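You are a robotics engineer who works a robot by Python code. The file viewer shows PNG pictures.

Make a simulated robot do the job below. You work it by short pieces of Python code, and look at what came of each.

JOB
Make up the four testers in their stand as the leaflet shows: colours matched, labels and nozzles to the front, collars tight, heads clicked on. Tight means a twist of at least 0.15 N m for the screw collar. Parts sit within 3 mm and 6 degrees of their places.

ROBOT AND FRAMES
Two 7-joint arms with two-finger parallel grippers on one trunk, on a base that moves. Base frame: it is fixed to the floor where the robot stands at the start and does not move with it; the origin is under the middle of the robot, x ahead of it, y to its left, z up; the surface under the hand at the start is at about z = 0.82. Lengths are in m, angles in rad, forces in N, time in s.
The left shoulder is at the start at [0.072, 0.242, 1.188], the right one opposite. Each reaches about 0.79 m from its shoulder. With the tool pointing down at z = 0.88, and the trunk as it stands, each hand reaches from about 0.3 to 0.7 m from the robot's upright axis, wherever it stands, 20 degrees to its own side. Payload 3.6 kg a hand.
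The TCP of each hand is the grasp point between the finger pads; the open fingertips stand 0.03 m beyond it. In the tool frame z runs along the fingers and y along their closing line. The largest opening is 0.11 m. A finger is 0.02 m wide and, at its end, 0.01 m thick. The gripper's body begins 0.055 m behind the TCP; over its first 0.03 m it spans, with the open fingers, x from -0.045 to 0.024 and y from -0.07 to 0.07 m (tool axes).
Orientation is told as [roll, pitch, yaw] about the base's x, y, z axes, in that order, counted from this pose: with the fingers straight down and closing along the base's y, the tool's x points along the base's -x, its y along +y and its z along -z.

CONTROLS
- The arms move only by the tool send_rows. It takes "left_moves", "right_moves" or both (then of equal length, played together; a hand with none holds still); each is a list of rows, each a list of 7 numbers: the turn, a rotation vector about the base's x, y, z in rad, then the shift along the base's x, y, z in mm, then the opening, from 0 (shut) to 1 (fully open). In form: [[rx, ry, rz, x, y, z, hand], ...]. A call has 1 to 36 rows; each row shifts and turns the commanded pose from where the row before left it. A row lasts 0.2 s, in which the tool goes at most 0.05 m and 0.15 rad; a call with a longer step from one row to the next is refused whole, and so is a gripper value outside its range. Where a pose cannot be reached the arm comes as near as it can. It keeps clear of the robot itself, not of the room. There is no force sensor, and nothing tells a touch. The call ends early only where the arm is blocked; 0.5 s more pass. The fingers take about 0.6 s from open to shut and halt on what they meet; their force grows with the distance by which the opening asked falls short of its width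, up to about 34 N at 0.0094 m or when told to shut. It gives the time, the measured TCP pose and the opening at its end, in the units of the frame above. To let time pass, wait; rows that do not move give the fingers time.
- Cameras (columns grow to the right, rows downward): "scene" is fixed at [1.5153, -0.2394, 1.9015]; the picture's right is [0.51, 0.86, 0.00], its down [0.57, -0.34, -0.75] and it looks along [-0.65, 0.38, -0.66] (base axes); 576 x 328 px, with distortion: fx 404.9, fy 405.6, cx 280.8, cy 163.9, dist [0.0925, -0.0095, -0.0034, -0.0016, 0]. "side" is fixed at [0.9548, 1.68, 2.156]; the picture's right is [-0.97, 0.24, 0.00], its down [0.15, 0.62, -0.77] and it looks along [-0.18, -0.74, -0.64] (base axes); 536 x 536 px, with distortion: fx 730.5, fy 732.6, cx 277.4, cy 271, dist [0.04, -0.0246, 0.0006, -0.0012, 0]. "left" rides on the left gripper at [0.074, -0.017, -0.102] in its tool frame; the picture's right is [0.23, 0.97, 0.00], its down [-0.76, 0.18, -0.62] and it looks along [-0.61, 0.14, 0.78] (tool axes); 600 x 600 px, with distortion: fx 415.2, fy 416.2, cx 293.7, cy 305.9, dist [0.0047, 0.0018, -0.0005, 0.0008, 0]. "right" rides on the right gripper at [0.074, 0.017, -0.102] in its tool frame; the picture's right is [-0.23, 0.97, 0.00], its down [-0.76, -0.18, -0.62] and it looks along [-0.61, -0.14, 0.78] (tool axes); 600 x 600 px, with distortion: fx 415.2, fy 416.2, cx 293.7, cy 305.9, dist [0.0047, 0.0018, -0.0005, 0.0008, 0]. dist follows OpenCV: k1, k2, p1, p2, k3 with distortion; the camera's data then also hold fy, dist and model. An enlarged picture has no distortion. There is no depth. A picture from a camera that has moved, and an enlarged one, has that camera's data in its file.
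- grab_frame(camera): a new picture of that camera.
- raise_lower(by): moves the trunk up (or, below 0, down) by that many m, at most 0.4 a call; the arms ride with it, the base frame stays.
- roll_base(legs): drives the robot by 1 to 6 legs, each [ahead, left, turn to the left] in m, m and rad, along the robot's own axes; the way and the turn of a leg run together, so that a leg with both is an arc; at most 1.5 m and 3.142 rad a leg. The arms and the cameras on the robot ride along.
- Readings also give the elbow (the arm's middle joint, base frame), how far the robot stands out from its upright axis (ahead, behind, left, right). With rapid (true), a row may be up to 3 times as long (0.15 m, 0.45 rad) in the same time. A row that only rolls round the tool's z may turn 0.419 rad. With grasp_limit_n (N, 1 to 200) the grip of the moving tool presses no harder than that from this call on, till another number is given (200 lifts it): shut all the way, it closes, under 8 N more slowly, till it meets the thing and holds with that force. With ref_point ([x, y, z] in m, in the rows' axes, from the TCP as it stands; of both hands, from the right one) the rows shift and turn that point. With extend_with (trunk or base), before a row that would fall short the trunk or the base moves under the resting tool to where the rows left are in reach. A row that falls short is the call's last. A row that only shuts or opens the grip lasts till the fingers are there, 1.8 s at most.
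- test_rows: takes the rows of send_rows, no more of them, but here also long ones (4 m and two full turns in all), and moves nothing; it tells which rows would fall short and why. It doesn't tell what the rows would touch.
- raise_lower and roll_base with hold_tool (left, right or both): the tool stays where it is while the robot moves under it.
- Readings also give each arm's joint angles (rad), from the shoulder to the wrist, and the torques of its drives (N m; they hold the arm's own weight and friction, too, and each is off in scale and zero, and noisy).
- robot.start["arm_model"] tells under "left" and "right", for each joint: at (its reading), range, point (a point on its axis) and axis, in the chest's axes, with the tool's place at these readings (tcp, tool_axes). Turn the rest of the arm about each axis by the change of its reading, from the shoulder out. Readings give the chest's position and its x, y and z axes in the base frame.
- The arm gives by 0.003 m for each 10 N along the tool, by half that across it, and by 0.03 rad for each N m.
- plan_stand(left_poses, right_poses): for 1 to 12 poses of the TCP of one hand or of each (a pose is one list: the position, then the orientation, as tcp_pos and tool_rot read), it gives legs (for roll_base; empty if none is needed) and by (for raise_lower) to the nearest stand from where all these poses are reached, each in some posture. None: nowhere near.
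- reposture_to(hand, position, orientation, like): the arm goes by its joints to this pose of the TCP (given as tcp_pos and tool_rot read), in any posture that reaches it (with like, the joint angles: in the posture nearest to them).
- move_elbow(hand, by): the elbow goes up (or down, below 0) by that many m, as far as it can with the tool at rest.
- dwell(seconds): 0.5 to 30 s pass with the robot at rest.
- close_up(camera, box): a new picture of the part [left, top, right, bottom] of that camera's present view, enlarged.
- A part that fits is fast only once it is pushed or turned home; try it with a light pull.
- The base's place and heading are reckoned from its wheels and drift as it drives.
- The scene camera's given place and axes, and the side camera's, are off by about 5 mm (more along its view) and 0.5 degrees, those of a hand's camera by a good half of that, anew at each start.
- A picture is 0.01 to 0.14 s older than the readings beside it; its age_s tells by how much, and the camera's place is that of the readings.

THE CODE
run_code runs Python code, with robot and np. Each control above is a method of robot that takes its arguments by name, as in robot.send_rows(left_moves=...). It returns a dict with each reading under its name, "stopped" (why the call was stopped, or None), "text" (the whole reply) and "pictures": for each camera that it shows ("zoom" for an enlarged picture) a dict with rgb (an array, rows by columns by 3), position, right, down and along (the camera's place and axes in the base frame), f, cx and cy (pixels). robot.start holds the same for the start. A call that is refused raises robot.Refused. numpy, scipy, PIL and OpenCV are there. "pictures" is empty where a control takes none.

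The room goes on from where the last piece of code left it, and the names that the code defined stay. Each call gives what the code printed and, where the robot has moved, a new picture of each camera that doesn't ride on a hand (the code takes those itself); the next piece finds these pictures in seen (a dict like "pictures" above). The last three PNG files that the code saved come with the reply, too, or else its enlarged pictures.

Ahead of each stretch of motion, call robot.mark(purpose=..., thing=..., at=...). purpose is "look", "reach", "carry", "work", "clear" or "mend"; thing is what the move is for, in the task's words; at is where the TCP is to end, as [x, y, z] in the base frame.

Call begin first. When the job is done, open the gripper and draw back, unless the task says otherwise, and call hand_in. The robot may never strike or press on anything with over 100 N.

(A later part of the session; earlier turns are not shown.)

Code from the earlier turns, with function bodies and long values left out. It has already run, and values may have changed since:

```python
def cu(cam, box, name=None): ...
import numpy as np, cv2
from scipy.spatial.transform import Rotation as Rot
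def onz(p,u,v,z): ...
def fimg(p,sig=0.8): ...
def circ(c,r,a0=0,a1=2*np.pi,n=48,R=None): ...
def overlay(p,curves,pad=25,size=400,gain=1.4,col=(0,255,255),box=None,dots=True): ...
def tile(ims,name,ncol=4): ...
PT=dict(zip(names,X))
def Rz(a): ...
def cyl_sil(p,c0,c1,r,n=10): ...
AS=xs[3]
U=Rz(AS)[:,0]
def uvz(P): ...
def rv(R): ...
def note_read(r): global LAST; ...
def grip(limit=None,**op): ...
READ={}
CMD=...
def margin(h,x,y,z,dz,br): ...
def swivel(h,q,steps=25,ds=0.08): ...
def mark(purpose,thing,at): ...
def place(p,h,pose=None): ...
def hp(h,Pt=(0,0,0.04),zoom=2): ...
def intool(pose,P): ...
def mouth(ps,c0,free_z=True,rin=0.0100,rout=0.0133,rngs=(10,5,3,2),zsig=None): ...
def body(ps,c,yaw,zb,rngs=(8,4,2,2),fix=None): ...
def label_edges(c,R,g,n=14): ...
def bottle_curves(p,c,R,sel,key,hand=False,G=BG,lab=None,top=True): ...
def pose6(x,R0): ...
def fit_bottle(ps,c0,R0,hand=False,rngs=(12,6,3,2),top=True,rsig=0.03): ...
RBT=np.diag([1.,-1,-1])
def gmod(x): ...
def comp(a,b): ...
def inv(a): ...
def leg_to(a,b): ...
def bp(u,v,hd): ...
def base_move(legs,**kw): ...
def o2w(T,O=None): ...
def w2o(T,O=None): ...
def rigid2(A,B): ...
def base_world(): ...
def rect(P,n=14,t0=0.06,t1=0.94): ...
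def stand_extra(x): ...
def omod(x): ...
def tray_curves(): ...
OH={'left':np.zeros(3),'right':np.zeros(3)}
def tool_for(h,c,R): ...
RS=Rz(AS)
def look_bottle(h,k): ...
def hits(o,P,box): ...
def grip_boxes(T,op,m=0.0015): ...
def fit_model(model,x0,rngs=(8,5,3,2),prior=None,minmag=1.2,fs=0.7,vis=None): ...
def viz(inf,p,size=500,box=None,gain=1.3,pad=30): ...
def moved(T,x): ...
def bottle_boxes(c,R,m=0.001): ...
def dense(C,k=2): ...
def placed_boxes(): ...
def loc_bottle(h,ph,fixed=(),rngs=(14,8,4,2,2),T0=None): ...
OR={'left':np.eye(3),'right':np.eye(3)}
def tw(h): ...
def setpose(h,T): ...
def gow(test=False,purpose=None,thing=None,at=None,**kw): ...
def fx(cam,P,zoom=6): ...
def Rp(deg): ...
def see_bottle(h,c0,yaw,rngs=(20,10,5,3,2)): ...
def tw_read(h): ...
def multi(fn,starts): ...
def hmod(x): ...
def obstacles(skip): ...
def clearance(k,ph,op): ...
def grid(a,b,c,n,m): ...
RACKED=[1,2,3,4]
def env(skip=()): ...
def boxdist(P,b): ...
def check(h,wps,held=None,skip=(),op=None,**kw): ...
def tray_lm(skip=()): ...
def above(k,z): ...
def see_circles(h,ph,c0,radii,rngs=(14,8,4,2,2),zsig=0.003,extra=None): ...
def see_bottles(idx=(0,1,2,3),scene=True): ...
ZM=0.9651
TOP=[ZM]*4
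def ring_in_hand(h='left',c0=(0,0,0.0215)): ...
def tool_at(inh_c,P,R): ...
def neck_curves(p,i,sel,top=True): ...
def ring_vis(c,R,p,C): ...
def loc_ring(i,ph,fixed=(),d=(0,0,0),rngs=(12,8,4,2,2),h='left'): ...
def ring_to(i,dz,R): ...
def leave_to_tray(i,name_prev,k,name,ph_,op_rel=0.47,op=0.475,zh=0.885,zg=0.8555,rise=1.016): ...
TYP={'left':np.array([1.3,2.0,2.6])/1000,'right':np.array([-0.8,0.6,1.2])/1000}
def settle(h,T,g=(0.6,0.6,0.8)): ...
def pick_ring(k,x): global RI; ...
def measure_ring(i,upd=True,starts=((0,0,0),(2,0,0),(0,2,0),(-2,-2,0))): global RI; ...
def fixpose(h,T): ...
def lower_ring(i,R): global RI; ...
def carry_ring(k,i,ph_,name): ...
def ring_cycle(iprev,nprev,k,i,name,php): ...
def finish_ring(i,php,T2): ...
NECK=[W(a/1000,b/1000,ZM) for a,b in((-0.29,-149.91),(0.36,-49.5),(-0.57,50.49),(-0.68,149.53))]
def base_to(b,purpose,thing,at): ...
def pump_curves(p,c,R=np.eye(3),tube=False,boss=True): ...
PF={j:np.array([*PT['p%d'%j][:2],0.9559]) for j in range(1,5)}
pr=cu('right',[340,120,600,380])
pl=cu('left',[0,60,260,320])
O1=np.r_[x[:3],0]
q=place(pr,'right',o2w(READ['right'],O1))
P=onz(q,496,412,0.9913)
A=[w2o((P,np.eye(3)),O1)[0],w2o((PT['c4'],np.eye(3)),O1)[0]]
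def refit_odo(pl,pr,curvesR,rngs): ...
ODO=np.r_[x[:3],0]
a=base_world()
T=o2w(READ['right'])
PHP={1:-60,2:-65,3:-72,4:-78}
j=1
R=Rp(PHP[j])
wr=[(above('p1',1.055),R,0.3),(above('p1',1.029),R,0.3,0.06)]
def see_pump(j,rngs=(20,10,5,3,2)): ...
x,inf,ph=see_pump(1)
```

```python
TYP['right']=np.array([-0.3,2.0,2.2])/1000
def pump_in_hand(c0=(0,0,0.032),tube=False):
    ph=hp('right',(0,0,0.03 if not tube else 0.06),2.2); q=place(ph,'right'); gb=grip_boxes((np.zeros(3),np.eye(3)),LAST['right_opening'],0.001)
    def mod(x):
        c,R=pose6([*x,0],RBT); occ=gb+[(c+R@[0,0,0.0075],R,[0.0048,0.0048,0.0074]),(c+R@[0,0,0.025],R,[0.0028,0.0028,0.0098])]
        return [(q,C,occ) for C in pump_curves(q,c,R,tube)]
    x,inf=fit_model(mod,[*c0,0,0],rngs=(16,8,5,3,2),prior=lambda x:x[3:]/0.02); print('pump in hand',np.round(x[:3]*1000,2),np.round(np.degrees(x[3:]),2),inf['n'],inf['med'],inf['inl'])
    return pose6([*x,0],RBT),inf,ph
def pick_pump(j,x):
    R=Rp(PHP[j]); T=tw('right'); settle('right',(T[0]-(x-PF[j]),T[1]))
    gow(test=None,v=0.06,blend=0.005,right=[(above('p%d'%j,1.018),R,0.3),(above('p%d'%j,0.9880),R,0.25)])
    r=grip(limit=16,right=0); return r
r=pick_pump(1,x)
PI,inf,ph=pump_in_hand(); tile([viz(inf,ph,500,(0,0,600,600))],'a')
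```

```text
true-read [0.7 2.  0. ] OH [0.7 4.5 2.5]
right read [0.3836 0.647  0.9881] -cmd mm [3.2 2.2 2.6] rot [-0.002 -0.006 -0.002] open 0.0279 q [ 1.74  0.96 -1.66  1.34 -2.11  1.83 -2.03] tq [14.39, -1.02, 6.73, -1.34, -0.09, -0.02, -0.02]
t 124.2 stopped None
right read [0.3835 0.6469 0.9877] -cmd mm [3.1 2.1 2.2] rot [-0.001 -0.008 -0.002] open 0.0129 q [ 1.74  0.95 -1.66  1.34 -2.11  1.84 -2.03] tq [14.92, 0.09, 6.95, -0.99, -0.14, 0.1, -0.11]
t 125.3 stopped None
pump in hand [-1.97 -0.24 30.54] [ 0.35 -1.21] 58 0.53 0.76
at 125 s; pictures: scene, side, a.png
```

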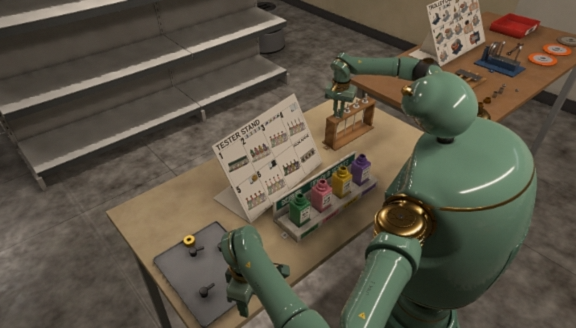

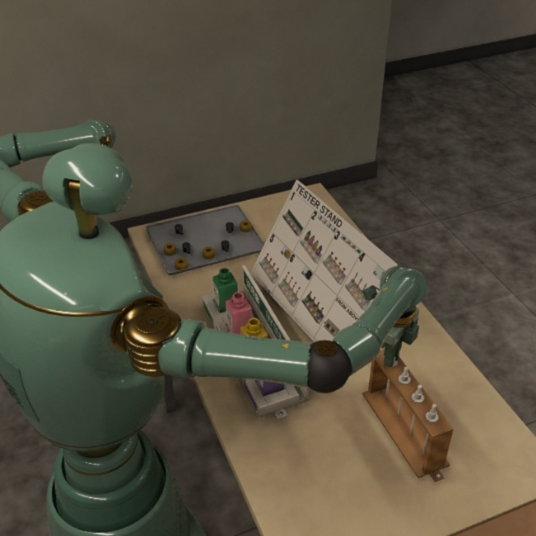

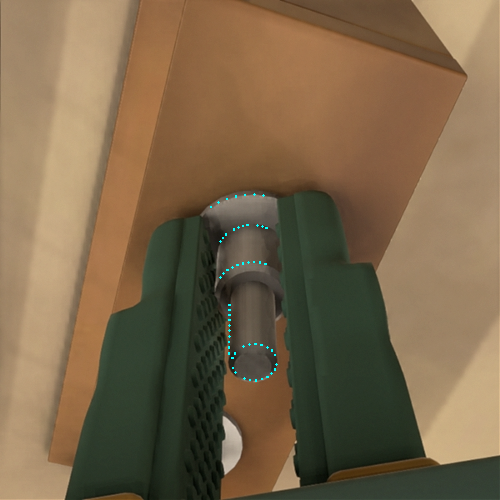

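```python
def carry_pump(j,i,name,php=-70):
    T=tw('right'); R=Rp(php); RACKED.remove(j); hv=tool_at(np.array([PI[0][0],0,0.0315]),NECK[i]+[0,0,0.133],R)
    top=np.array([*T[0][:2],1.143])
    wr=[(T[0]+[0,0,0.04],T[1],0,0.07),(top,T[1],0,0.16),(np.array([*hv[:2],1.145])+0.0*U,R,0),(hv,R,0,0.05)]
    check('right',wr[1:],held=(np.array([0,0,0.094]),[0.003,0.003,0.062]),op=0.013,blend=[0.015,0.012])
    return gow(purpose='carry',thing=name,at=hv-[0,0,0.131],blend=[0.01,0.015,0.012],right=wr)
r=carry_pump(1,0,'first pump')
PI,inf,ph=pump_in_hand(PI[0],True)
c,R=comp(tw('right'),PI); pS=fx('scene',c-[0,0,0.07],4.5); pD=fx('side',c-[0,0,0.07],5); ph2=hp('right',(0,0,0.12),3); q=place(ph2,'right',tw('right'))
mc=lambda i:[circ(NECK[i],0.01),circ(NECK[i],0.0133)]
tile([overlay(p,pump_curves(p,c,R,True)+mc(0),size=600,box=(0,0,600,600)) for p in(q,pS,pD)],'a',3)
```

```text
clear mm right {'rack': (1, 0), 'b0': (15, 59), 'b1': (37, 46), 'p2': (30, 0)}
TEST 22 rows: every row is in reach
right read [0.718  0.2907 1.1309] -cmd mm [0.2 4.  3.8] rot [-0.001 -0.002 -0.003] open 0.0129 q [ 1.94 -0.03 -1.41  1.41 -2.14  2.19 -0.95] tq [14.64, 1.81, 6.79, -2.17, -0.19, 0.1, -0.08]
t 130.3 stopped None
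pump in hand [-3.1  -0.16 33.44] [-0.91  0.75] 104 0.39 0.68
at 130 s; pictures: scene, side, a.png
```

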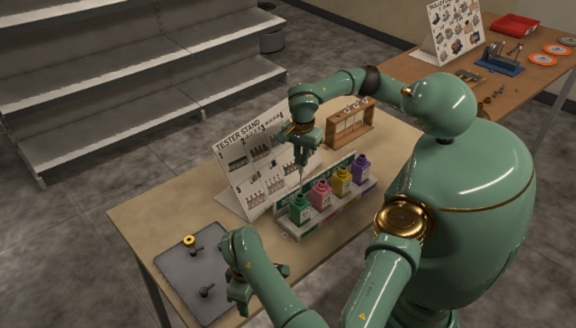

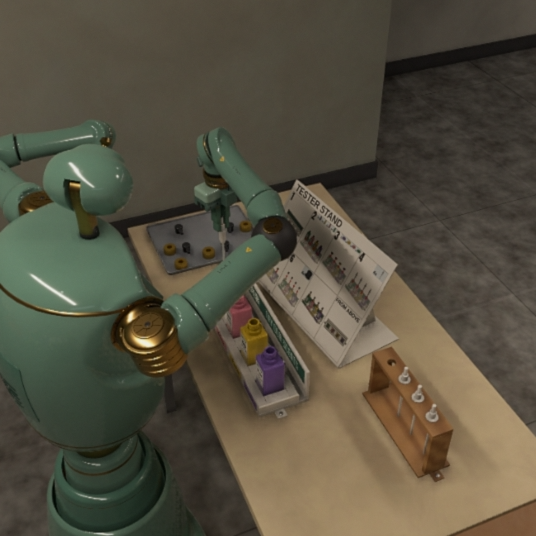

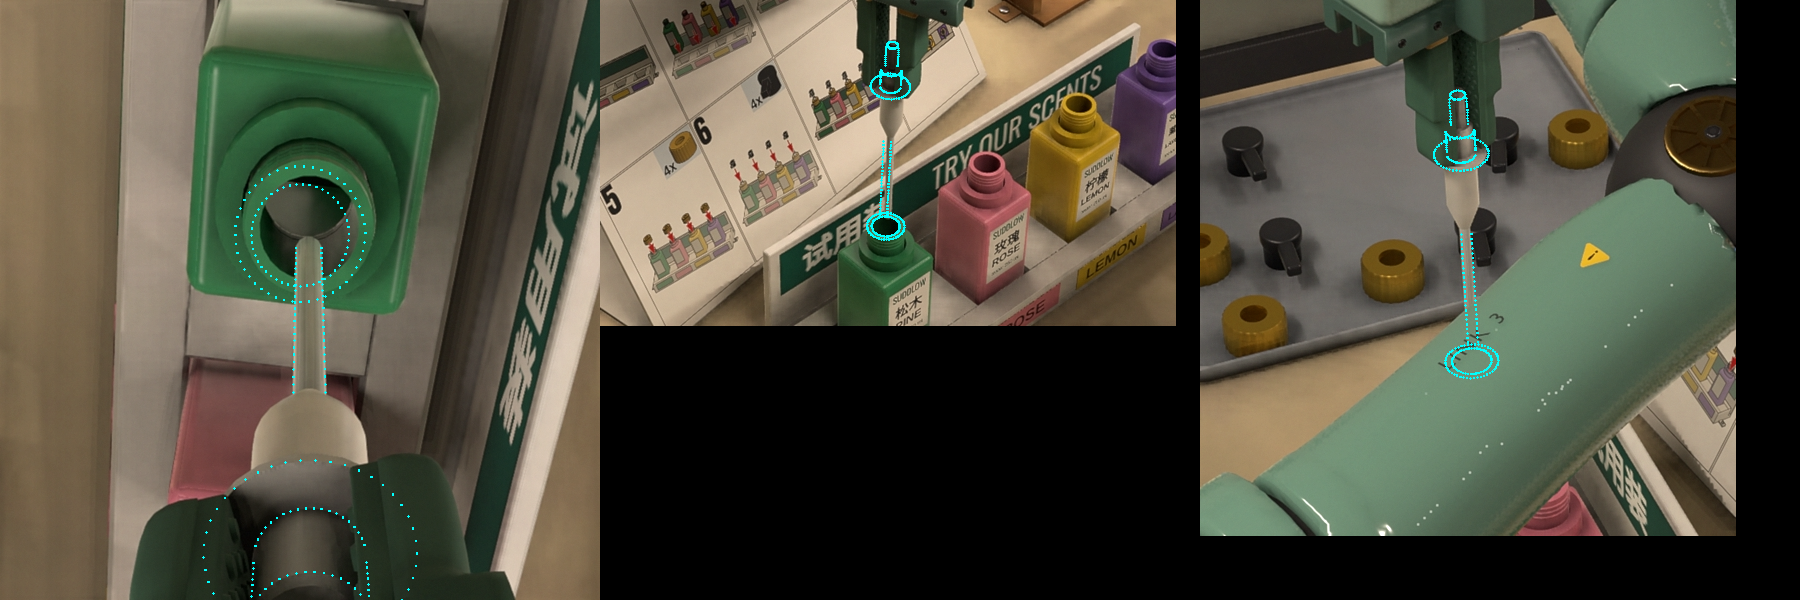

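```python
PB=0.008
def pump_all(p,c,R,rb=None,low=True):
    z=lambda a:c+R@[0,0,a]
    return pump_curves(p,c,R,low)+(cyl_sil(p,z(-0.010),z(-0.026),rb or PB,n=14)+[] if low else [])
def loc_pump(i,ph,fixed,d=(0,0,0),low=True,rngs=(14,8,4,2,2),freer=False):
    T0=tw('right'); T0=(T0[0]+np.array(d)/1000,T0[1]); sel={}; op=LAST['right_opening']; [fimg(p) for p in ph]
    def mod(x):
        T=moved(T0,x); ci,Ri=PI[0]+x[6:9],Rot.from_rotvec([x[9],x[10],0]).as_matrix()@PI[1]; c,R=comp(T,(ci,Ri)); gb=grip_boxes(T,op,0.001)
        occ=gb+[(c+R@[0,0,0.0075],R,[0.0048,0.0048,0.0074]),(c+R@[0,0,0.025],R,[0.0028,0.0028,0.0098]),(c+R@[0,0,-0.001],R,[0.0092,0.0092,0.0005])]
        occ2=gb+[(c+R@[0,0,-0.06],R,[0.0035,0.0035,0.065]),(c+R@[0,0,-0.016],R,[0.009,0.009,0.02]),(c,R,[0.0135,0.0135,0.002]),(NECK[i]-[0,0,0.0135],RS,[0.0095,0.0095,0.0132])]
        out=[]; rb=PB+x[11]
        for k,p in enumerate(ph):
            q=place(p,'right',T); out+=[(q,C,occ) for C in pump_all(q,c,R,rb,low)]
            cb=NECK[i]-[0,0,0.135]
            out+=[(q,C,occ2) for C in bottle_curves(q,cb,RS,sel,k,top=False)+mc(i)]
        for p in fixed: out+=[(p,C,occ) for C in pump_all(p,c,R,rb,low)]
        return out
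    x,inf=fit_model(mod,np.zeros(12),rngs=rngs,prior=lambda x:x/np.array([.01,.01,.004,.004,.004,.01,.003,.0005,.003,.01,.03,.001 if freer else 1e-5]))
    T=moved(T0,x); P=(PI[0]+x[6:9],Rot.from_rotvec([x[9],x[10],0]).as_matrix()@PI[1]); c,R=comp(T,P)
    print('flange',np.round(RS.T@(c-NECK[i])*1000,2),'tip',np.round(RS.T@(c-R@[0,0,0.124]-NECK[i])*1000,2),'inhand',np.round(P[0]*1000,1),'rb',round((PB+x[11])*1000,2),inf['n'],inf['med'],inf['inl'])
    return (T,P),inf
(T2,P2),inf=multi(lambda d:loc_pump(0,[ph2],(pS,pD),d,freer=True),[(0,0,0),(1,2,1),(2,3,2)])
tile([viz(inf,ph2,500,(0,0,600,600)),viz(inf,pS,500),viz(inf,pD,500)],'a',3)
```

```text
394 flange [  0.89   1.65 134.11] tip [-0.03  1.25 10.11] inhand [-2.3 -0.  31.6] rb 8.07 475 0.42 0.83
390 flange [  0.89   1.64 134.11] tip [-0.03  1.26 10.11] inhand [-2.3 -0.  31.6] rb 8.07 475 0.42 0.82
390 flange [  0.89   1.65 134.11] tip [-0.03  1.26 10.12] inhand [-2.3 -0.  31.6] rb 8.07 475 0.41 0.82
at 130 s; pictures: a.png
```

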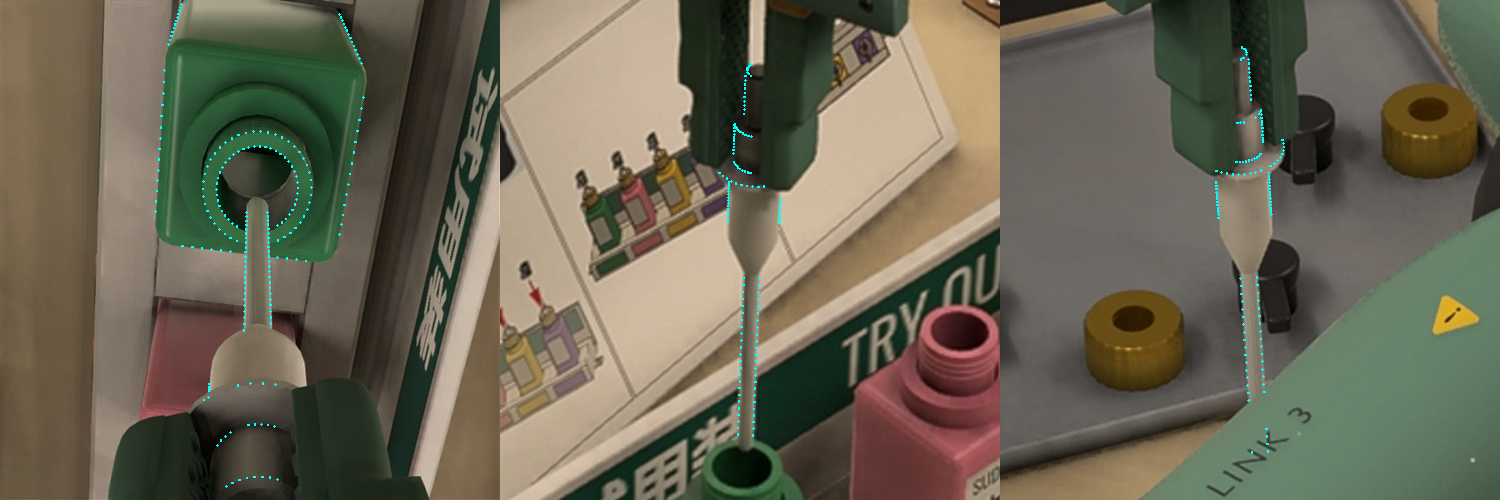

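```python
PB=0.00807; PI=P2; setpose('right',T2)
def pump_to(i,dz):
    T=tw('right'); c,R=comp(T,PI); a=np.cross(R[:,2],[0,0,1]); Rn=Rot.from_rotvec(a).as_matrix()@T[1]
    return NECK[i]+[0,0,dz]-Rn@PI[0],Rn
def measure_pump(i,starts=((0,0,0),(1.5,1.5,1),(-1.5,-1,0)),low=False):
    c,R=comp(tw('right'),PI); mid=c-[0,0,0.07 if low else 0]
    pS=fx('scene',mid,4.5 if low else 6); pD=fx('side',mid,5 if low else 6); ph=hp('right',(0,0,0.12),3) if low else hp('right',(0,0,0.04),1.8)
    (T2,P2),inf=multi(lambda d:loc_pump(i,[ph],(pS,pD),d,low=low),starts)
    tile([viz(inf,ph,450,(0,0,600,600)),viz(inf,pS,450,pad=50),viz(inf,pD,450,pad=50)],'a',3); return T2,P2
r=gow(test=None,blend=0.005,right=[(*pump_to(0,0.118),0,0.05),(*pump_to(0,0.045),0,0.1),(*pump_to(0,0.010),0,0.04)])
T2,P2=measure_pump(0)
```

```text
right read [0.7191 0.288  1.0047] -cmd mm [1.9 3.3 1.7] rot [ 0.    -0.008 -0.003] open 0.0129 q [ 1.67 -0.02 -1.5   1.49 -2.27  2.01 -0.82] tq [14.31, -0.29, 7.07, -0.59, -0.21, -0.08, 0.0]
t 133.6 stopped None
213 flange [ 0.67 -0.64  9.37] tip [   1.95    1.28 -114.61] inhand [-2.   0.  30.7] rb 8.07 254 0.36 0.84
215 flange [ 0.67 -0.65  9.37] tip [   1.96    1.26 -114.61] inhand [-2.   0.  30.7] rb 8.07 253 0.36 0.85
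213 flange [ 0.67 -0.64  9.37] tip [   1.96    1.27 -114.61] inhand [-2.   0.  30.7] rb 8.07 254 0.36 0.84
at 134 s; pictures: scene, side, a.png
```

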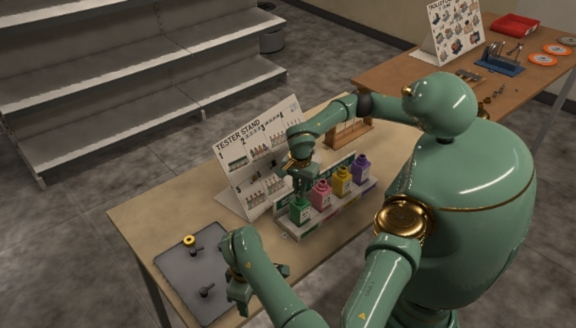

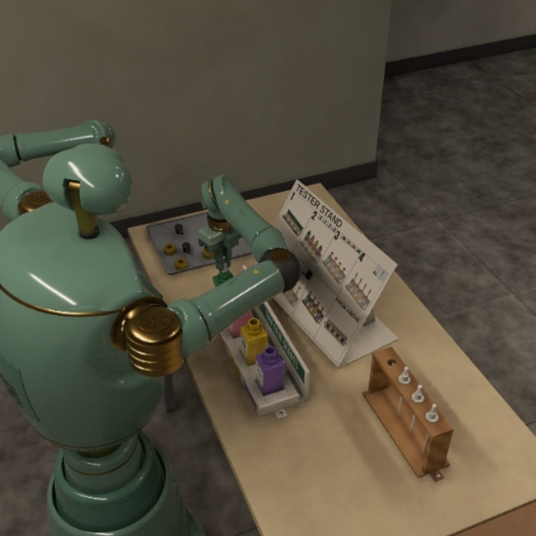

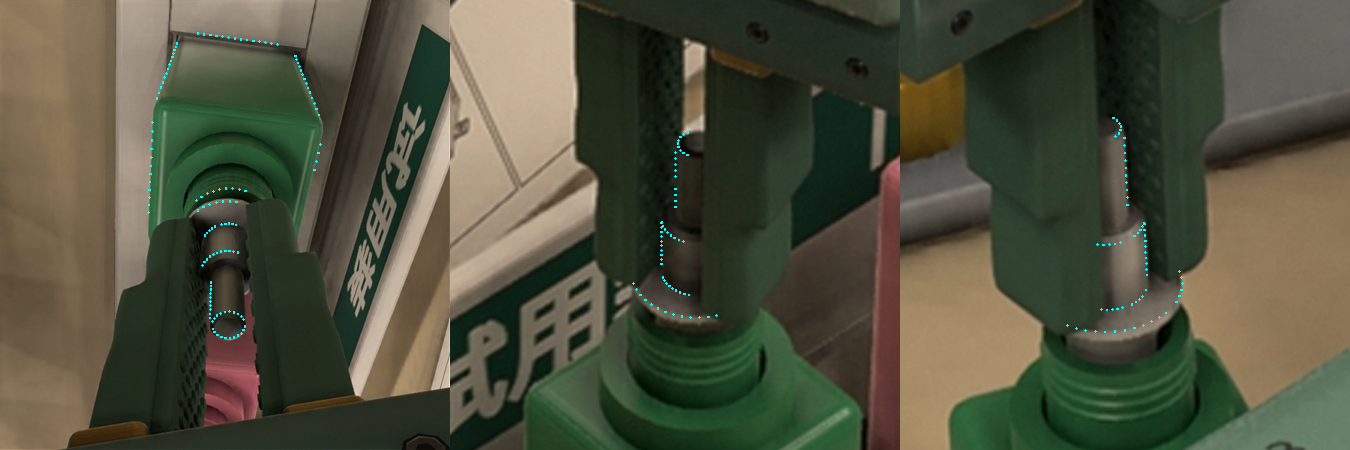

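```python
def seat_pump(i,T2,P2):
    T=tw('right'); c,_=comp(T2,P2); d=NECK[i]-c
    gow(test=None,v=0.02,blend=0.001,right=[(T[0]+[d[0],d[1],-0.002],T[1],0),(T[0]+d+[0,0,0.0012],T[1],0)])
    setpose('right',(tw('right')[0]+T2[0]-T[0],T[1]))
    return measure_pump(i,((0,0,0),(0,0,1.5)))
T2,P2=seat_pump(0,T2,P2)
```

```text
right read [0.7173 0.2885 0.9983] -cmd mm [0.9 3.3 3.5] rot [-0.001 -0.007 -0.006] open 0.0129 q [ 1.65 -0.01 -1.51  1.49 -2.28  1.99 -0.82] tq [14.29, -1.32, 5.87, -0.96, -0.2, -0.18, -0.1]
t 134.4 stopped None
171 flange [0.67 0.61 0.62] tip [   1.93    2.12 -123.37] inhand [-2.3 -0.1 31.4] rb 8.07 241 0.45 0.71
171 flange [0.67 0.59 0.61] tip [   1.95    2.01 -123.37] inhand [-2.3 -0.1 31.4] rb 8.07 241 0.47 0.71
at 134 s; pictures: scene, side, a.png
```

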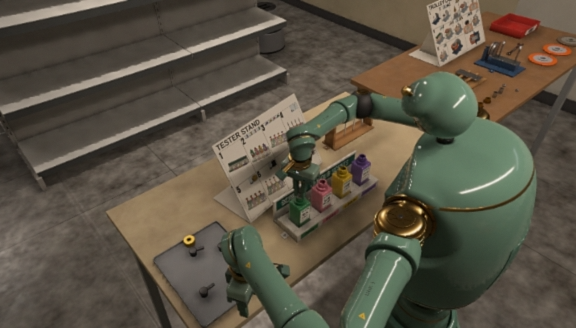

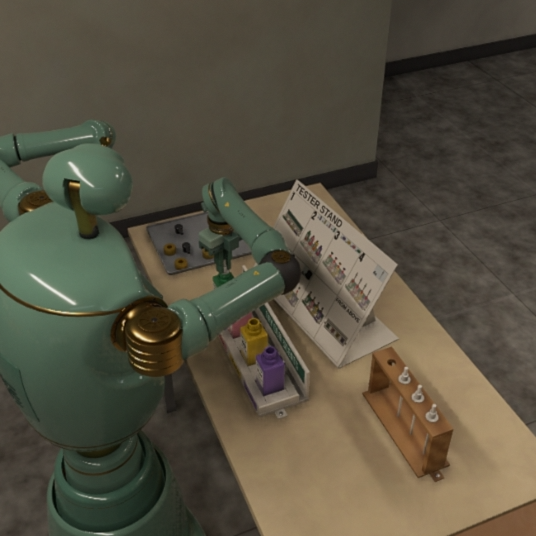

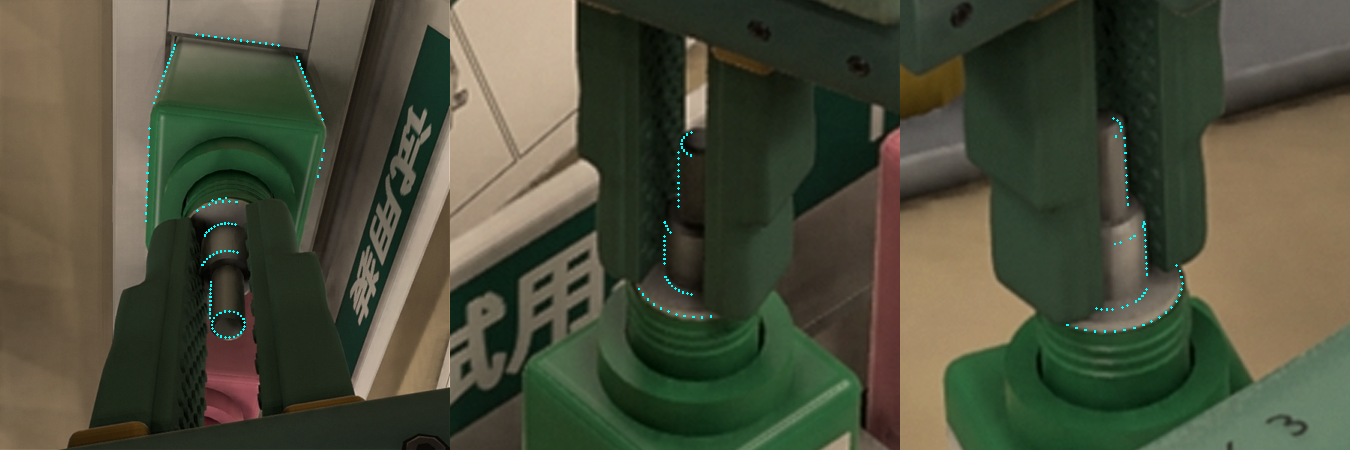

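```python
OHR={'rack':np.array([2.0,4.2,2.5])/1000,'stand':OH['right'].copy()}; print(OHR)
def see_seated(i,zf=0.002):
    c0=NECK[i]+[0,0,zf]; ps=[fx('scene',c0+[0,0,0.01]),fx('side',c0+[0,0,0.01])]
    def mod(x):
        c,R=pose6([*x,0],np.eye(3)); occ=[(c+R@[0,0,0.0075],R,[0.0048,0.0048,0.0074]),(c+R@[0,0,0.025],R,[0.0028,0.0028,0.0098])]
        return [(p,C,occ) for p in ps for C in pump_curves(p,c,R)]
    x,inf=fit_model(mod,[*c0,0,0],rngs=(6,4,2,2),prior=lambda x:x[3:]/0.02); print('pump',i,'flange-neck',np.round(RS.T@(x[:3]-NECK[i])*1000,2),'tilt',np.round(np.degrees(x[3:]),2),inf['n'],inf['med'],inf['inl'])
    return x,[viz(inf,p,300,pad=45) for p in ps]
def to_next_pump(i,prev,j,name):
    OHR['stand']=OH['right'].copy(); T=tw('right'); up=np.array([*T[0][:2],1.052]); R=Rp(PHP[j])
    mark('clear',prev,w2o((up,np.eye(3)))[0]); grip(right=0.28); TOP[i]=1.003
    OH['right']=OHR['rack'].copy(); T=tw('right'); up=np.array([*T[0][:2],1.054])
    wr=[(up,T[1],0.28,0.15),(above('p%d'%j,1.054),R,0.3),(above('p%d'%j,1.029),R,0.3,0.05)]
    check('right',wr,skip=(i,),blend=0.012)
    return gow(purpose='reach',thing=name,at=above('p%d'%j,0.988),blend=0.012,right=wr)
r=to_next_pump(0,'first pump',2,'second pump')
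x,inf,ph=see_pump(2); xs0,ims=see_seated(0); tile([viz(inf,ph,300,(0,0,600,600))]+ims,'a')
```

```text
{'rack': array([0.002 , 0.0042, 0.0025]), 'stand': array([0.0017, 0.0059, 0.0022])}
right read [0.7166 0.2884 0.997 ] -cmd mm [0.2 3.2 2.2] rot [ 0.002 -0.007 -0.006] open 0.0307 q [ 1.65 -0.01 -1.51  1.49 -2.28  1.99 -0.82] tq [15.16, -0.62, 7.31, -0.41, -0.17, -0.07, -0.16]
t 135.0 stopped None
clear mm right {'rack': (45, 59), 'p2': (12, 59), 'p3': (34, 59)}
TEST 20 rows: every row is in reach
right read [0.3666 0.7002 1.0283] -cmd mm [0.9 2.  1.8] rot [-0.002 -0.008 -0.01 ] open 0.0319 q [ 1.85  1.03 -1.7   1.28 -2.12  1.93 -2.13] tq [14.99, -1.33, 7.08, -1.4, -0.16, -0.03, -0.05]
t 139.5 stopped None
112 seen-expected [ 1.27 -0.01  0.67] 132 0.61 0.85
112 seen-expected [ 1.27 -0.01  0.67] 132 0.61 0.85
112 seen-expected [ 1.27 -0.01  0.67] 132 0.61 0.85
112 seen-expected [ 1.27 -0.01  0.67] 132 0.61 0.85
112 seen-expected [ 1.27 -0.01  0.67] 132 0.61 0.85
pump 0 flange-neck [0.58 0.34 1.87] tilt [-0.03  0.16] 282 0.35 0.87
at 139 s; pictures: scene, side, a.png
```

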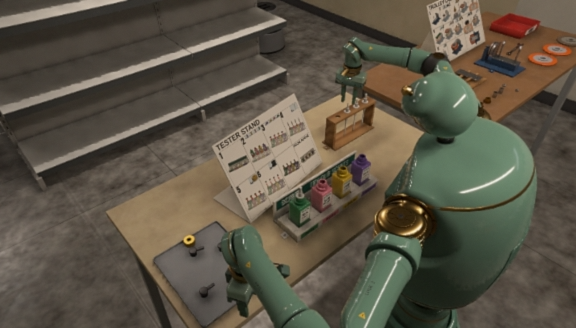

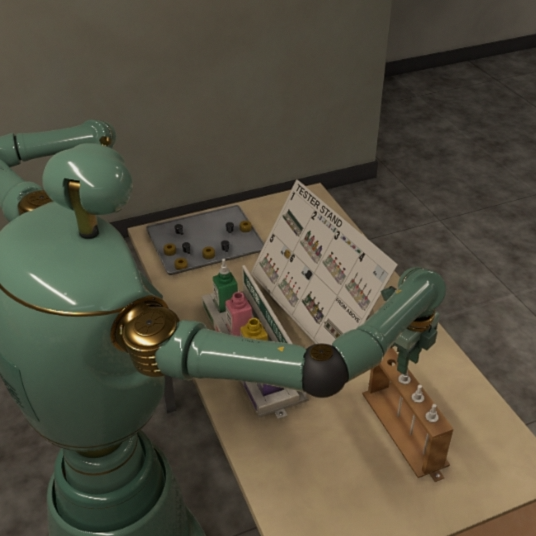

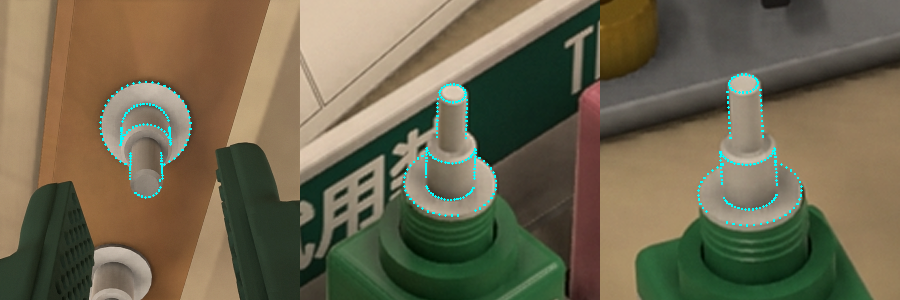

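```python
def pump_fetch(j,i,x,name):
    global PI
    r=pick_pump(j,x)
    if not 0.0115<r['right_opening']<0.0145: print('GRIP?'); return None
    PI,inf,ph=pump_in_hand(); PI=(PI[0],RBT.copy()); OHR['rack']=OH['right'].copy(); OH['right']=OHR['stand'].copy()
    r=carry_pump(j,i,name)
    if r is None: return None
    return measure_pump(i,low=True)
T2,P2=pump_fetch(2,1,x,'second pump')
```

```text
true-read [-0.3  2.3  0. ] OH [-0.   4.3  2.2]
right read [0.3687 0.7025 0.9859] -cmd mm [1.  4.2 0.1] rot [-0.001 -0.009 -0.01 ] open 0.027 q [ 1.75  1.05 -1.68  1.3  -2.1   1.82 -2.06] tq [14.3, -0.21, 6.69, -0.8, -0.12, 0.08, -0.06]
t 141.0 stopped None
right read [0.3688 0.7026 0.9873] -cmd mm [1.1 4.3 1.5] rot [-0.002 -0.003 -0.01 ] open 0.0128 q [ 1.75  1.05 -1.68  1.31 -2.1   1.82 -2.06] tq [12.8, -0.11, 6.05, -0.59, 0.09, 0.55, -0.08]
t 142.2 stopped None
pump in hand [ 0.06 -0.23 31.69] [-0.35  0.15] 59 0.45 0.9
clear mm right {'rack': (1, 0), 'b1': (16, 59), 'b2': (39, 46), 'p3': (32, 1)}
TEST 21 rows: every row is in reach
right read [0.6953 0.3879 1.1308] -cmd mm [3.3 3.4 3.4] rot [-0.    -0.006 -0.002] open 0.0127 q [ 1.87  0.28 -1.34  1.81 -2.16  2.26 -0.9 ] tq [14.36, 0.92, 6.99, -2.0, -0.24, 0.02, -0.02]
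t 146.9 stopped None
401 flange [  1.99  -1.21 134.95] tip [ 0.14 -1.67 10.96] inhand [ 0.4  0.1 30.7] rb 8.07 483 0.41 0.83
400 flange [  1.99  -1.2  134.95] tip [ 0.13 -1.65 10.96] inhand [ 0.4  0.1 30.7] rb 8.07 482 0.41 0.83
293 flange [  1.86  -1.39 135.03] tip [-2.11 -3.78 11.11] inhand [ 0.1 -0.  31.8] rb 8.07 402 0.54 0.73
at 147 s; pictures: scene, side, a.png
```

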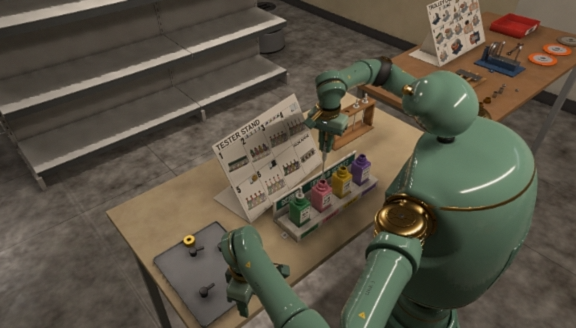

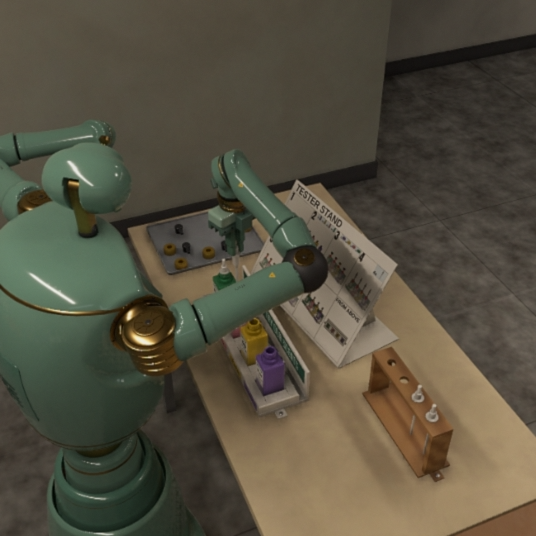

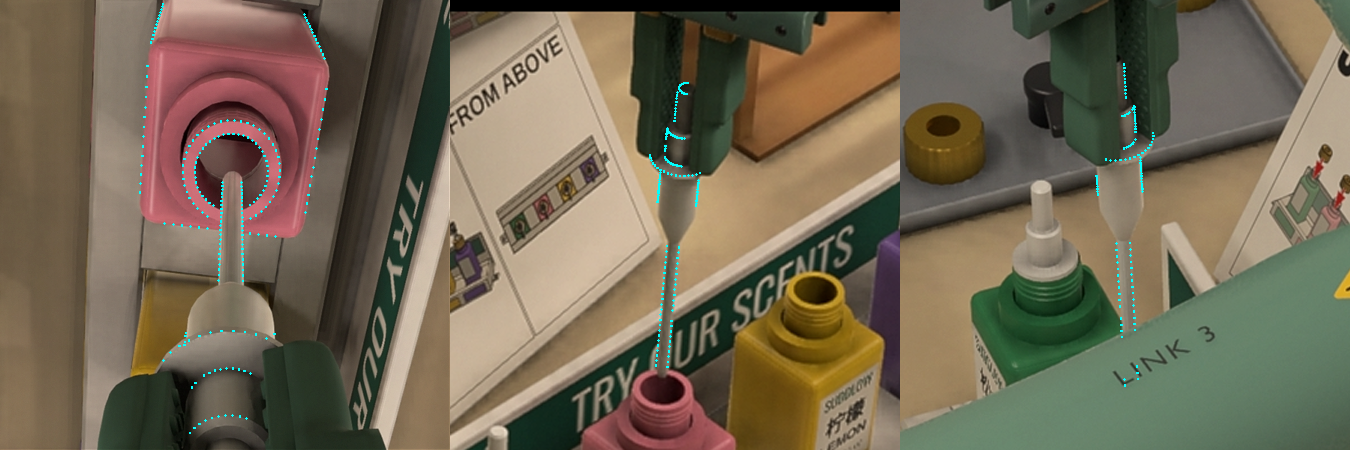

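```python
def pump_insert(i,T2,P2):
    global PI
    PI=P2; setpose('right',T2)
    gow(test=None,blend=0.005,right=[(*pump_to(i,0.118),0,0.05),(*pump_to(i,0.045),0,0.1),(*pump_to(i,0.012),0,0.04)])
    T2,P2=measure_pump(i); c,_=comp(T2,P2)
    if np.linalg.norm((c-NECK[i])[:2])>0.003 or abs(c[2]-NECK[i][2]-0.012)>0.004: print('CHECK'); return None
    return seat_pump(i,T2,P2)
out=pump_insert(1,T2,P2)
```

```text
right read [0.6909 0.3876 1.0054] -cmd mm [1.5 2.6 0.9] rot [-0.004 -0.005 -0.004] open 0.0127 q [ 1.62  0.31 -1.45  1.88 -2.31  2.06 -0.8 ] tq [14.82, -0.08, 7.61, -0.35, -0.27, -0.02, 0.03]
t 149.3 stopped None
178 flange [-1.76  0.24  9.65] tip [  -1.59   -2.42 -114.32] inhand [-0.3 -0.1 32.5] rb 8.07 258 0.55 0.69
133 flange [ 0.34  0.88 10.  ] tip [   3.61  -12.37 -113.24] inhand [-1.7  0.2 37.6] rb 8.07 211 0.76 0.63
173 flange [-1.73  0.26  9.55] tip [  -1.4    -2.24 -114.42] inhand [-0.2 -0.1 32.4] rb 8.07 254 0.59 0.68
right read [0.6911 0.3879 0.9991] -cmd mm [-0.1  2.7  3.1] rot [-0.002 -0.005 -0.004] open 0.0127 q [ 1.61  0.31 -1.46  1.89 -2.32  2.05 -0.79] tq [14.2, -0.05, 7.05, -0.57, -0.23, -0.08, -0.01]
t 150.2 stopped None
197 flange [-0.82  0.14  2.64] tip [  -0.93   -1.03 -121.35] inhand [ 0.2 -0.2 31.4] rb 8.07 256 0.44 0.77
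197 flange [-0.8   0.17  2.63] tip [  -0.82   -0.98 -121.36] inhand [ 0.2 -0.2 31.4] rb 8.07 256 0.47 0.77
at 150 s; pictures: scene, side, a.png
```

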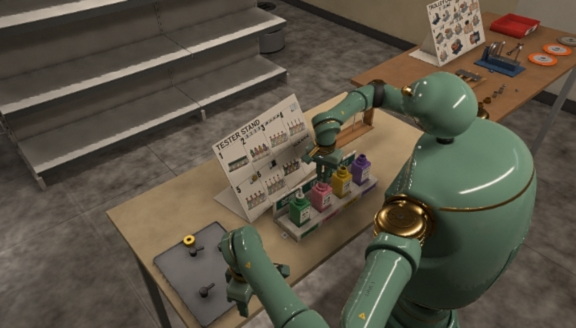

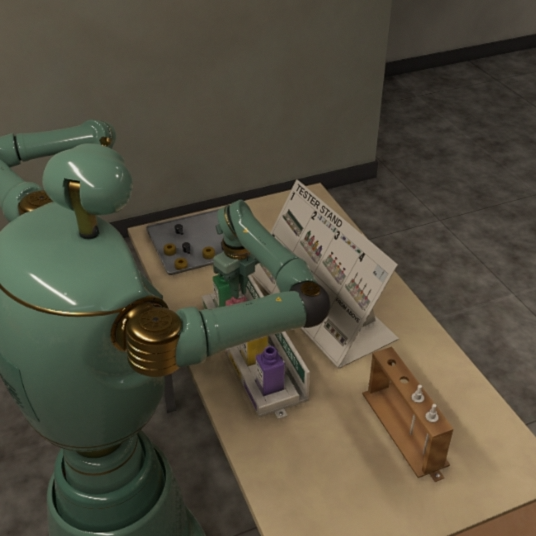

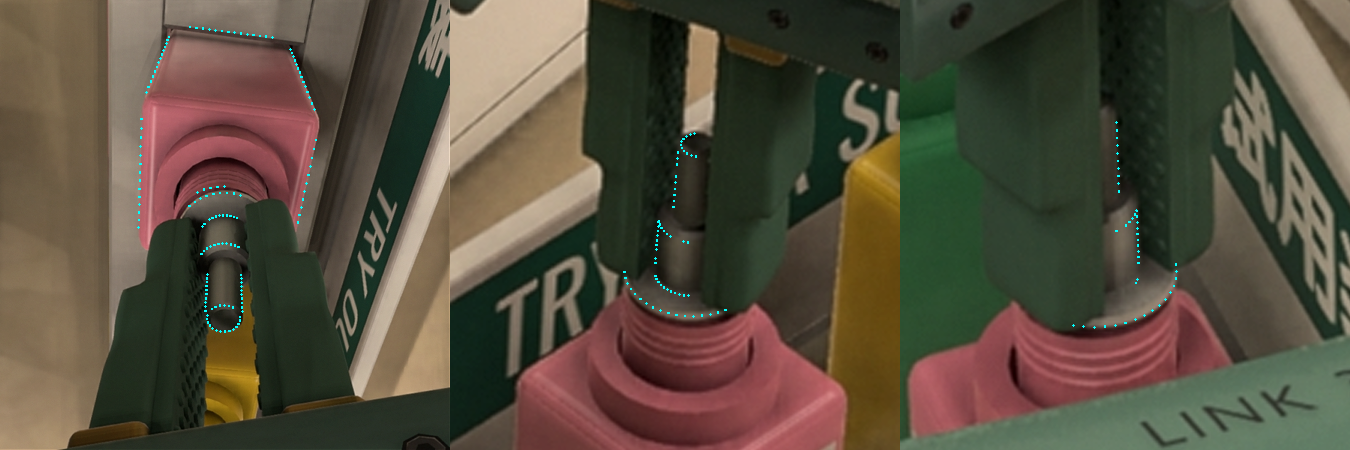

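```python
r=to_next_pump(1,'second pump',3,'third pump')
x,inf,ph=see_pump(3); xs1,ims=see_seated(1); tile([viz(inf,ph,300,(0,0,600,600))]+ims,'b')
if inf['inl']>0.7 and inf['n']>110 and np.linalg.norm(x-PF[3])<0.006 and abs(xs1[2]-ZM-0.002)<0.001:
    T2,P2=pump_fetch(3,2,x,'third pump')
```

```text
right read [0.6932 0.3872 0.9991] -cmd mm [2.  2.  3.1] rot [-0.002 -0.005 -0.004] open 0.0308 q [ 1.61  0.31 -1.46  1.88 -2.32  2.05 -0.79] tq [14.28, -0.81, 7.01, -0.37, -0.18, -0.03, -0.04]
t 150.8 stopped None
clear mm right {'rack': (45, 59), 'p3': (12, 59), 'p4': (36, 59)}
TEST 19 rows: every row is in reach
right read [0.3544 0.7557 1.027 ] -cmd mm [0.1 4.1 0.2] rot [ 0.    -0.009 -0.007] open 0.0328 q [ 1.82  1.11 -1.64  1.22 -2.17  1.97 -2.17] tq [13.19, -1.18, 6.51, -1.21, -0.13, 0.06, -0.06]
t 155.4 stopped None
96 seen-expected [-1.85 -0.95  0.74] 134 0.64 0.72
45 seen-expected [ -1.14   6.48 -17.15] 88 0.97 0.51
96 seen-expected [-1.85 -0.95  0.73] 134 0.63 0.72
96 seen-expected [-1.85 -0.95  0.74] 134 0.64 0.72
96 seen-expected [-1.85 -0.95  0.73] 134 0.63 0.72
pump 1 flange-neck [-0.48 -0.05  1.92] tilt [ 0.27 -0.07] 282 0.28 0.83
true-read [1.4 1.1 1.3] OH [1.5 4.  3.1]
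right read [0.3534 0.7546 0.9873] -cmd mm [0.6 2.8 2.4] rot [ 0.005 -0.005 -0.005] open 0.0275 q [ 1.72  1.11 -1.62  1.22 -2.14  1.85 -2.11] tq [14.12, -0.74, 6.73, -1.82, -0.17, 0.05, -0.09]
t 156.7 stopped None
right read [0.3535 0.7555 0.9882] -cmd mm [0.7 3.7 3.3] rot [-0.001 -0.002 -0.004] open 0.0126 q [ 1.72  1.11 -1.62  1.22 -2.14  1.85 -2.11] tq [12.97, 0.43, 6.3, -1.37, -0.19, 0.0, -0.06]
t 157.8 stopped None
pump in hand [-0.52 -0.14 33.77] [-1.02  0.6 ] 65 0.31 0.78
clear mm right {'rack': (1, 0), 'b2': (16, 59), 'b3': (43, 45), 'p4': (34, 1)}
TEST 20 rows: every row is in reach
right read [0.6694 0.4846 1.1279] -cmd mm [2.6 2.8 1.1] rot [-0.003 -0.007 -0.007] open 0.0126 q [ 1.84  0.6  -1.27  2.08 -2.14  2.32 -0.98] tq [12.76, 0.04, 6.81, -2.21, -0.15, 0.06, -0.04]
t 162.2 stopped None
364 flange [ -0.39  -1.62 131.46] tip [-0.75 -2.79  7.47] inhand [ 0.1 -0.1 32.5] rb 8.07 479 0.44 0.76
290 flange [ -0.11  -0.87 132.07] tip [-0.36 -1.58  8.07] inhand [ 0.4 -0.1 32. ] rb 8.07 408 0.58 0.71
365 flange [ -0.39  -1.63 131.46] tip [-0.75 -2.8   7.47] inhand [ 0.1 -0.1 32.5] rb 8.07 480 0.45 0.76
at 162 s; pictures: scene, side, b.png, a.png
```

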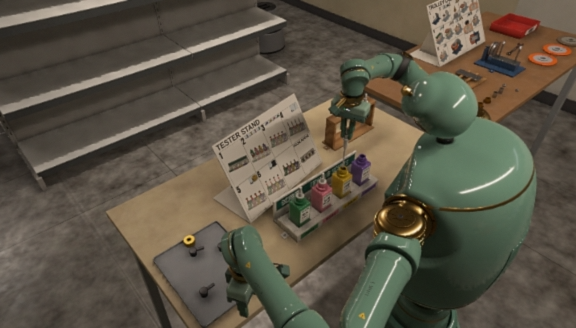

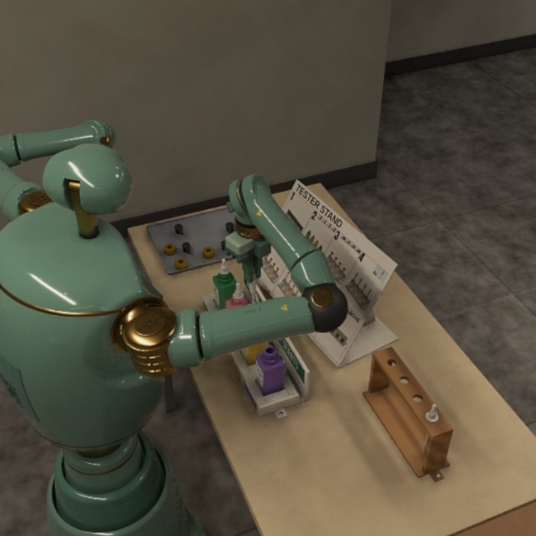

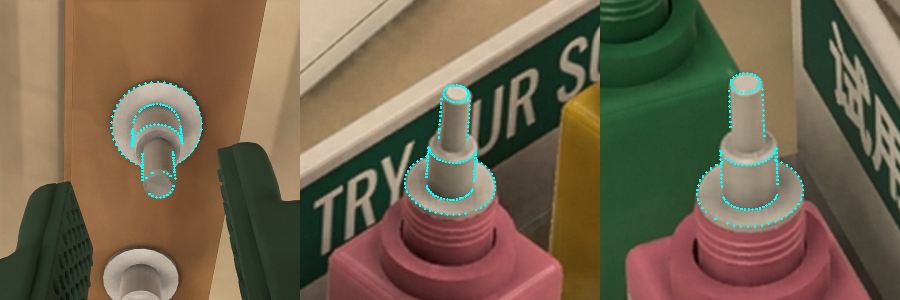

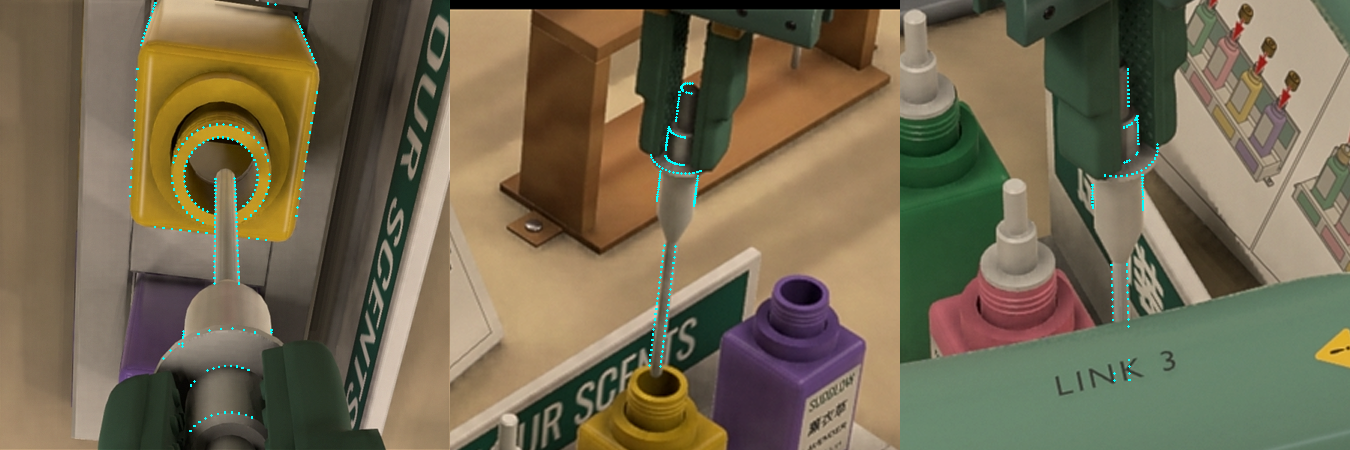

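```python
out=pump_insert(2,T2,P2)
```

```text
right read [0.6683 0.4848 1.0095] -cmd mm [1.5 1.6 2.1] rot [ 0.    -0.002 -0.006] open 0.0126 q [ 1.6   0.63 -1.41  2.17 -2.32  2.11 -0.86] tq [13.08, 0.34, 7.11, -1.08, -0.16, 0.05, 0.02]
t 164.6 stopped None
161 flange [-0.92 -2.11 13.35] tip [  -0.9    -2.01 -110.65] inhand [ 0.3  0.2 32. ] rb 8.07 251 0.71 0.64
210 flange [-0.22 -0.29 13.17] tip [  -1.06   -3.06 -110.8 ] inhand [-0.3 -0.1 33.4] rb 8.07 259 0.52 0.81
164 flange [-1.42 -2.16 12.77] tip [  -3.6     1.62 -111.16] inhand [-0.6  0.4 32.7] rb 8.07 248 0.69 0.66
right read [0.6695 0.4849 0.9996] -cmd mm [2.6 1.4 4.2] rot [-0.002 -0.001 -0.006] open 0.0126 q [ 1.55  0.63 -1.4   2.18 -2.37  2.12 -0.86] tq [11.82, -0.44, 5.64, -0.81, -0.01, 0.09, -0.05]
t 165.9 stopped None
188 flange [0.91 0.26 2.14] tip [  -0.78   -1.15 -121.85] inhand [ 0.8  0.1 32.5] rb 8.07 241 0.37 0.78
188 flange [0.92 0.24 2.15] tip [  -0.91   -1.   -121.83] inhand [-0.4 -0.1 33.3] rb 8.07 244 0.42 0.77
at 166 s; pictures: scene, side, a.png
```

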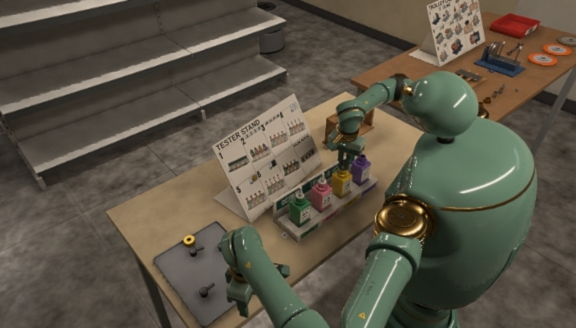

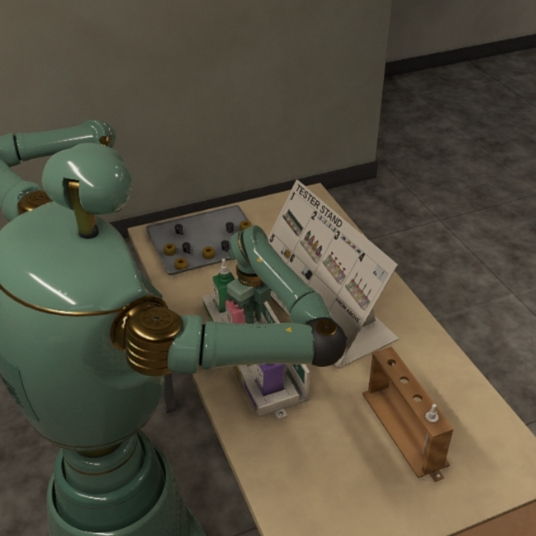

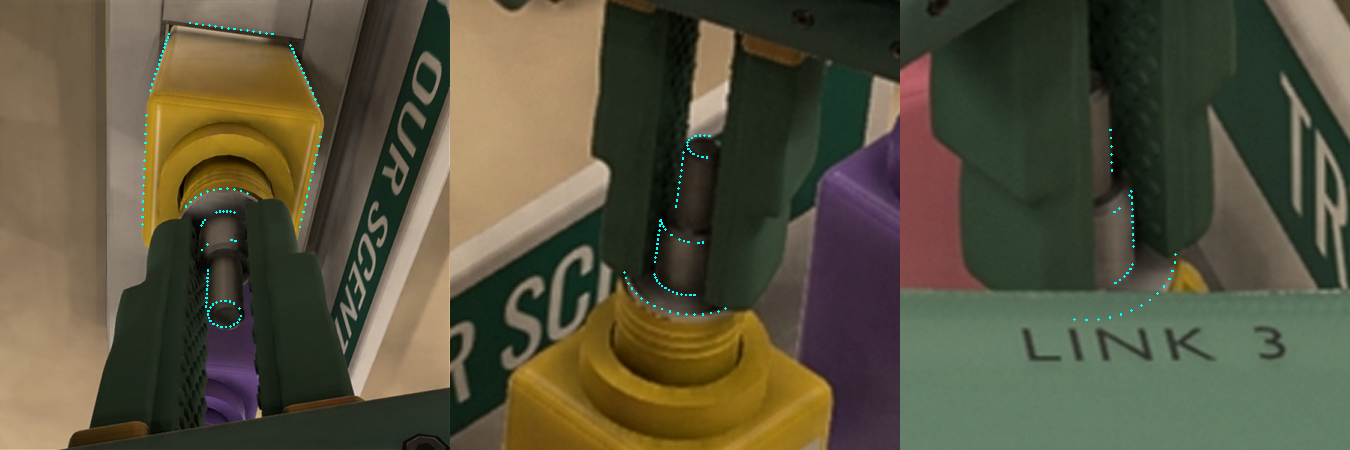

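```python
r=to_next_pump(2,'third pump',4,'fourth pump')
x,inf,ph=see_pump(4); xs2,ims=see_seated(2); tile([viz(inf,ph,300,(0,0,600,600))]+ims,'b')
R=Rp(PHP[4])
t=gow(test=True,right=[(above('p4',0.988),R,0.3),(above('p4',1.143),R,0.3),(NECK[3]+[0,0,0.18],Rp(-70),0.3),(NECK[3]+[0,0,0.03],Rp(-70),0.3)])
```

```text
right read [0.6698 0.4865 0.9979] -cmd mm [2.9 3.  2.5] rot [-0.    -0.003 -0.006] open 0.0309 q [ 1.55  0.63 -1.4   2.18 -2.37  2.11 -0.86] tq [13.03, -0.69, 6.27, -0.76, -0.18, 0.02, -0.07]
t 166.4 stopped None
clear mm right {'rack': (45, 59), 'p4': (12, 59)}
TEST 18 rows: every row is in reach
right read [0.3406 0.807  1.0277] -cmd mm [1.3 1.9 1.8] rot [ 0.    -0.007 -0.009] open 0.0318 q [ 1.76  1.14 -1.56  1.09 -2.24  2.   -2.25] tq [12.35, -1.02, 6.59, -0.45, -0.05, -0.03, -0.07]
t 170.5 stopped None
106 seen-expected [0.39 0.6  0.03] 133 0.43 0.8
106 seen-expected [0.39 0.6  0.03] 133 0.43 0.8
106 seen-expected [0.39 0.6  0.03] 133 0.43 0.8
106 seen-expected [0.39 0.6  0.03] 133 0.43 0.8
106 seen-expected [0.39 0.6  0.03] 133 0.43 0.8
pump 2 flange-neck [0.82 0.78 2.03] tilt [-0.04  0.17] 280 0.26 0.85
TEST 20 rows: every row is in reach
at 170 s; pictures: scene, side, b.png
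```

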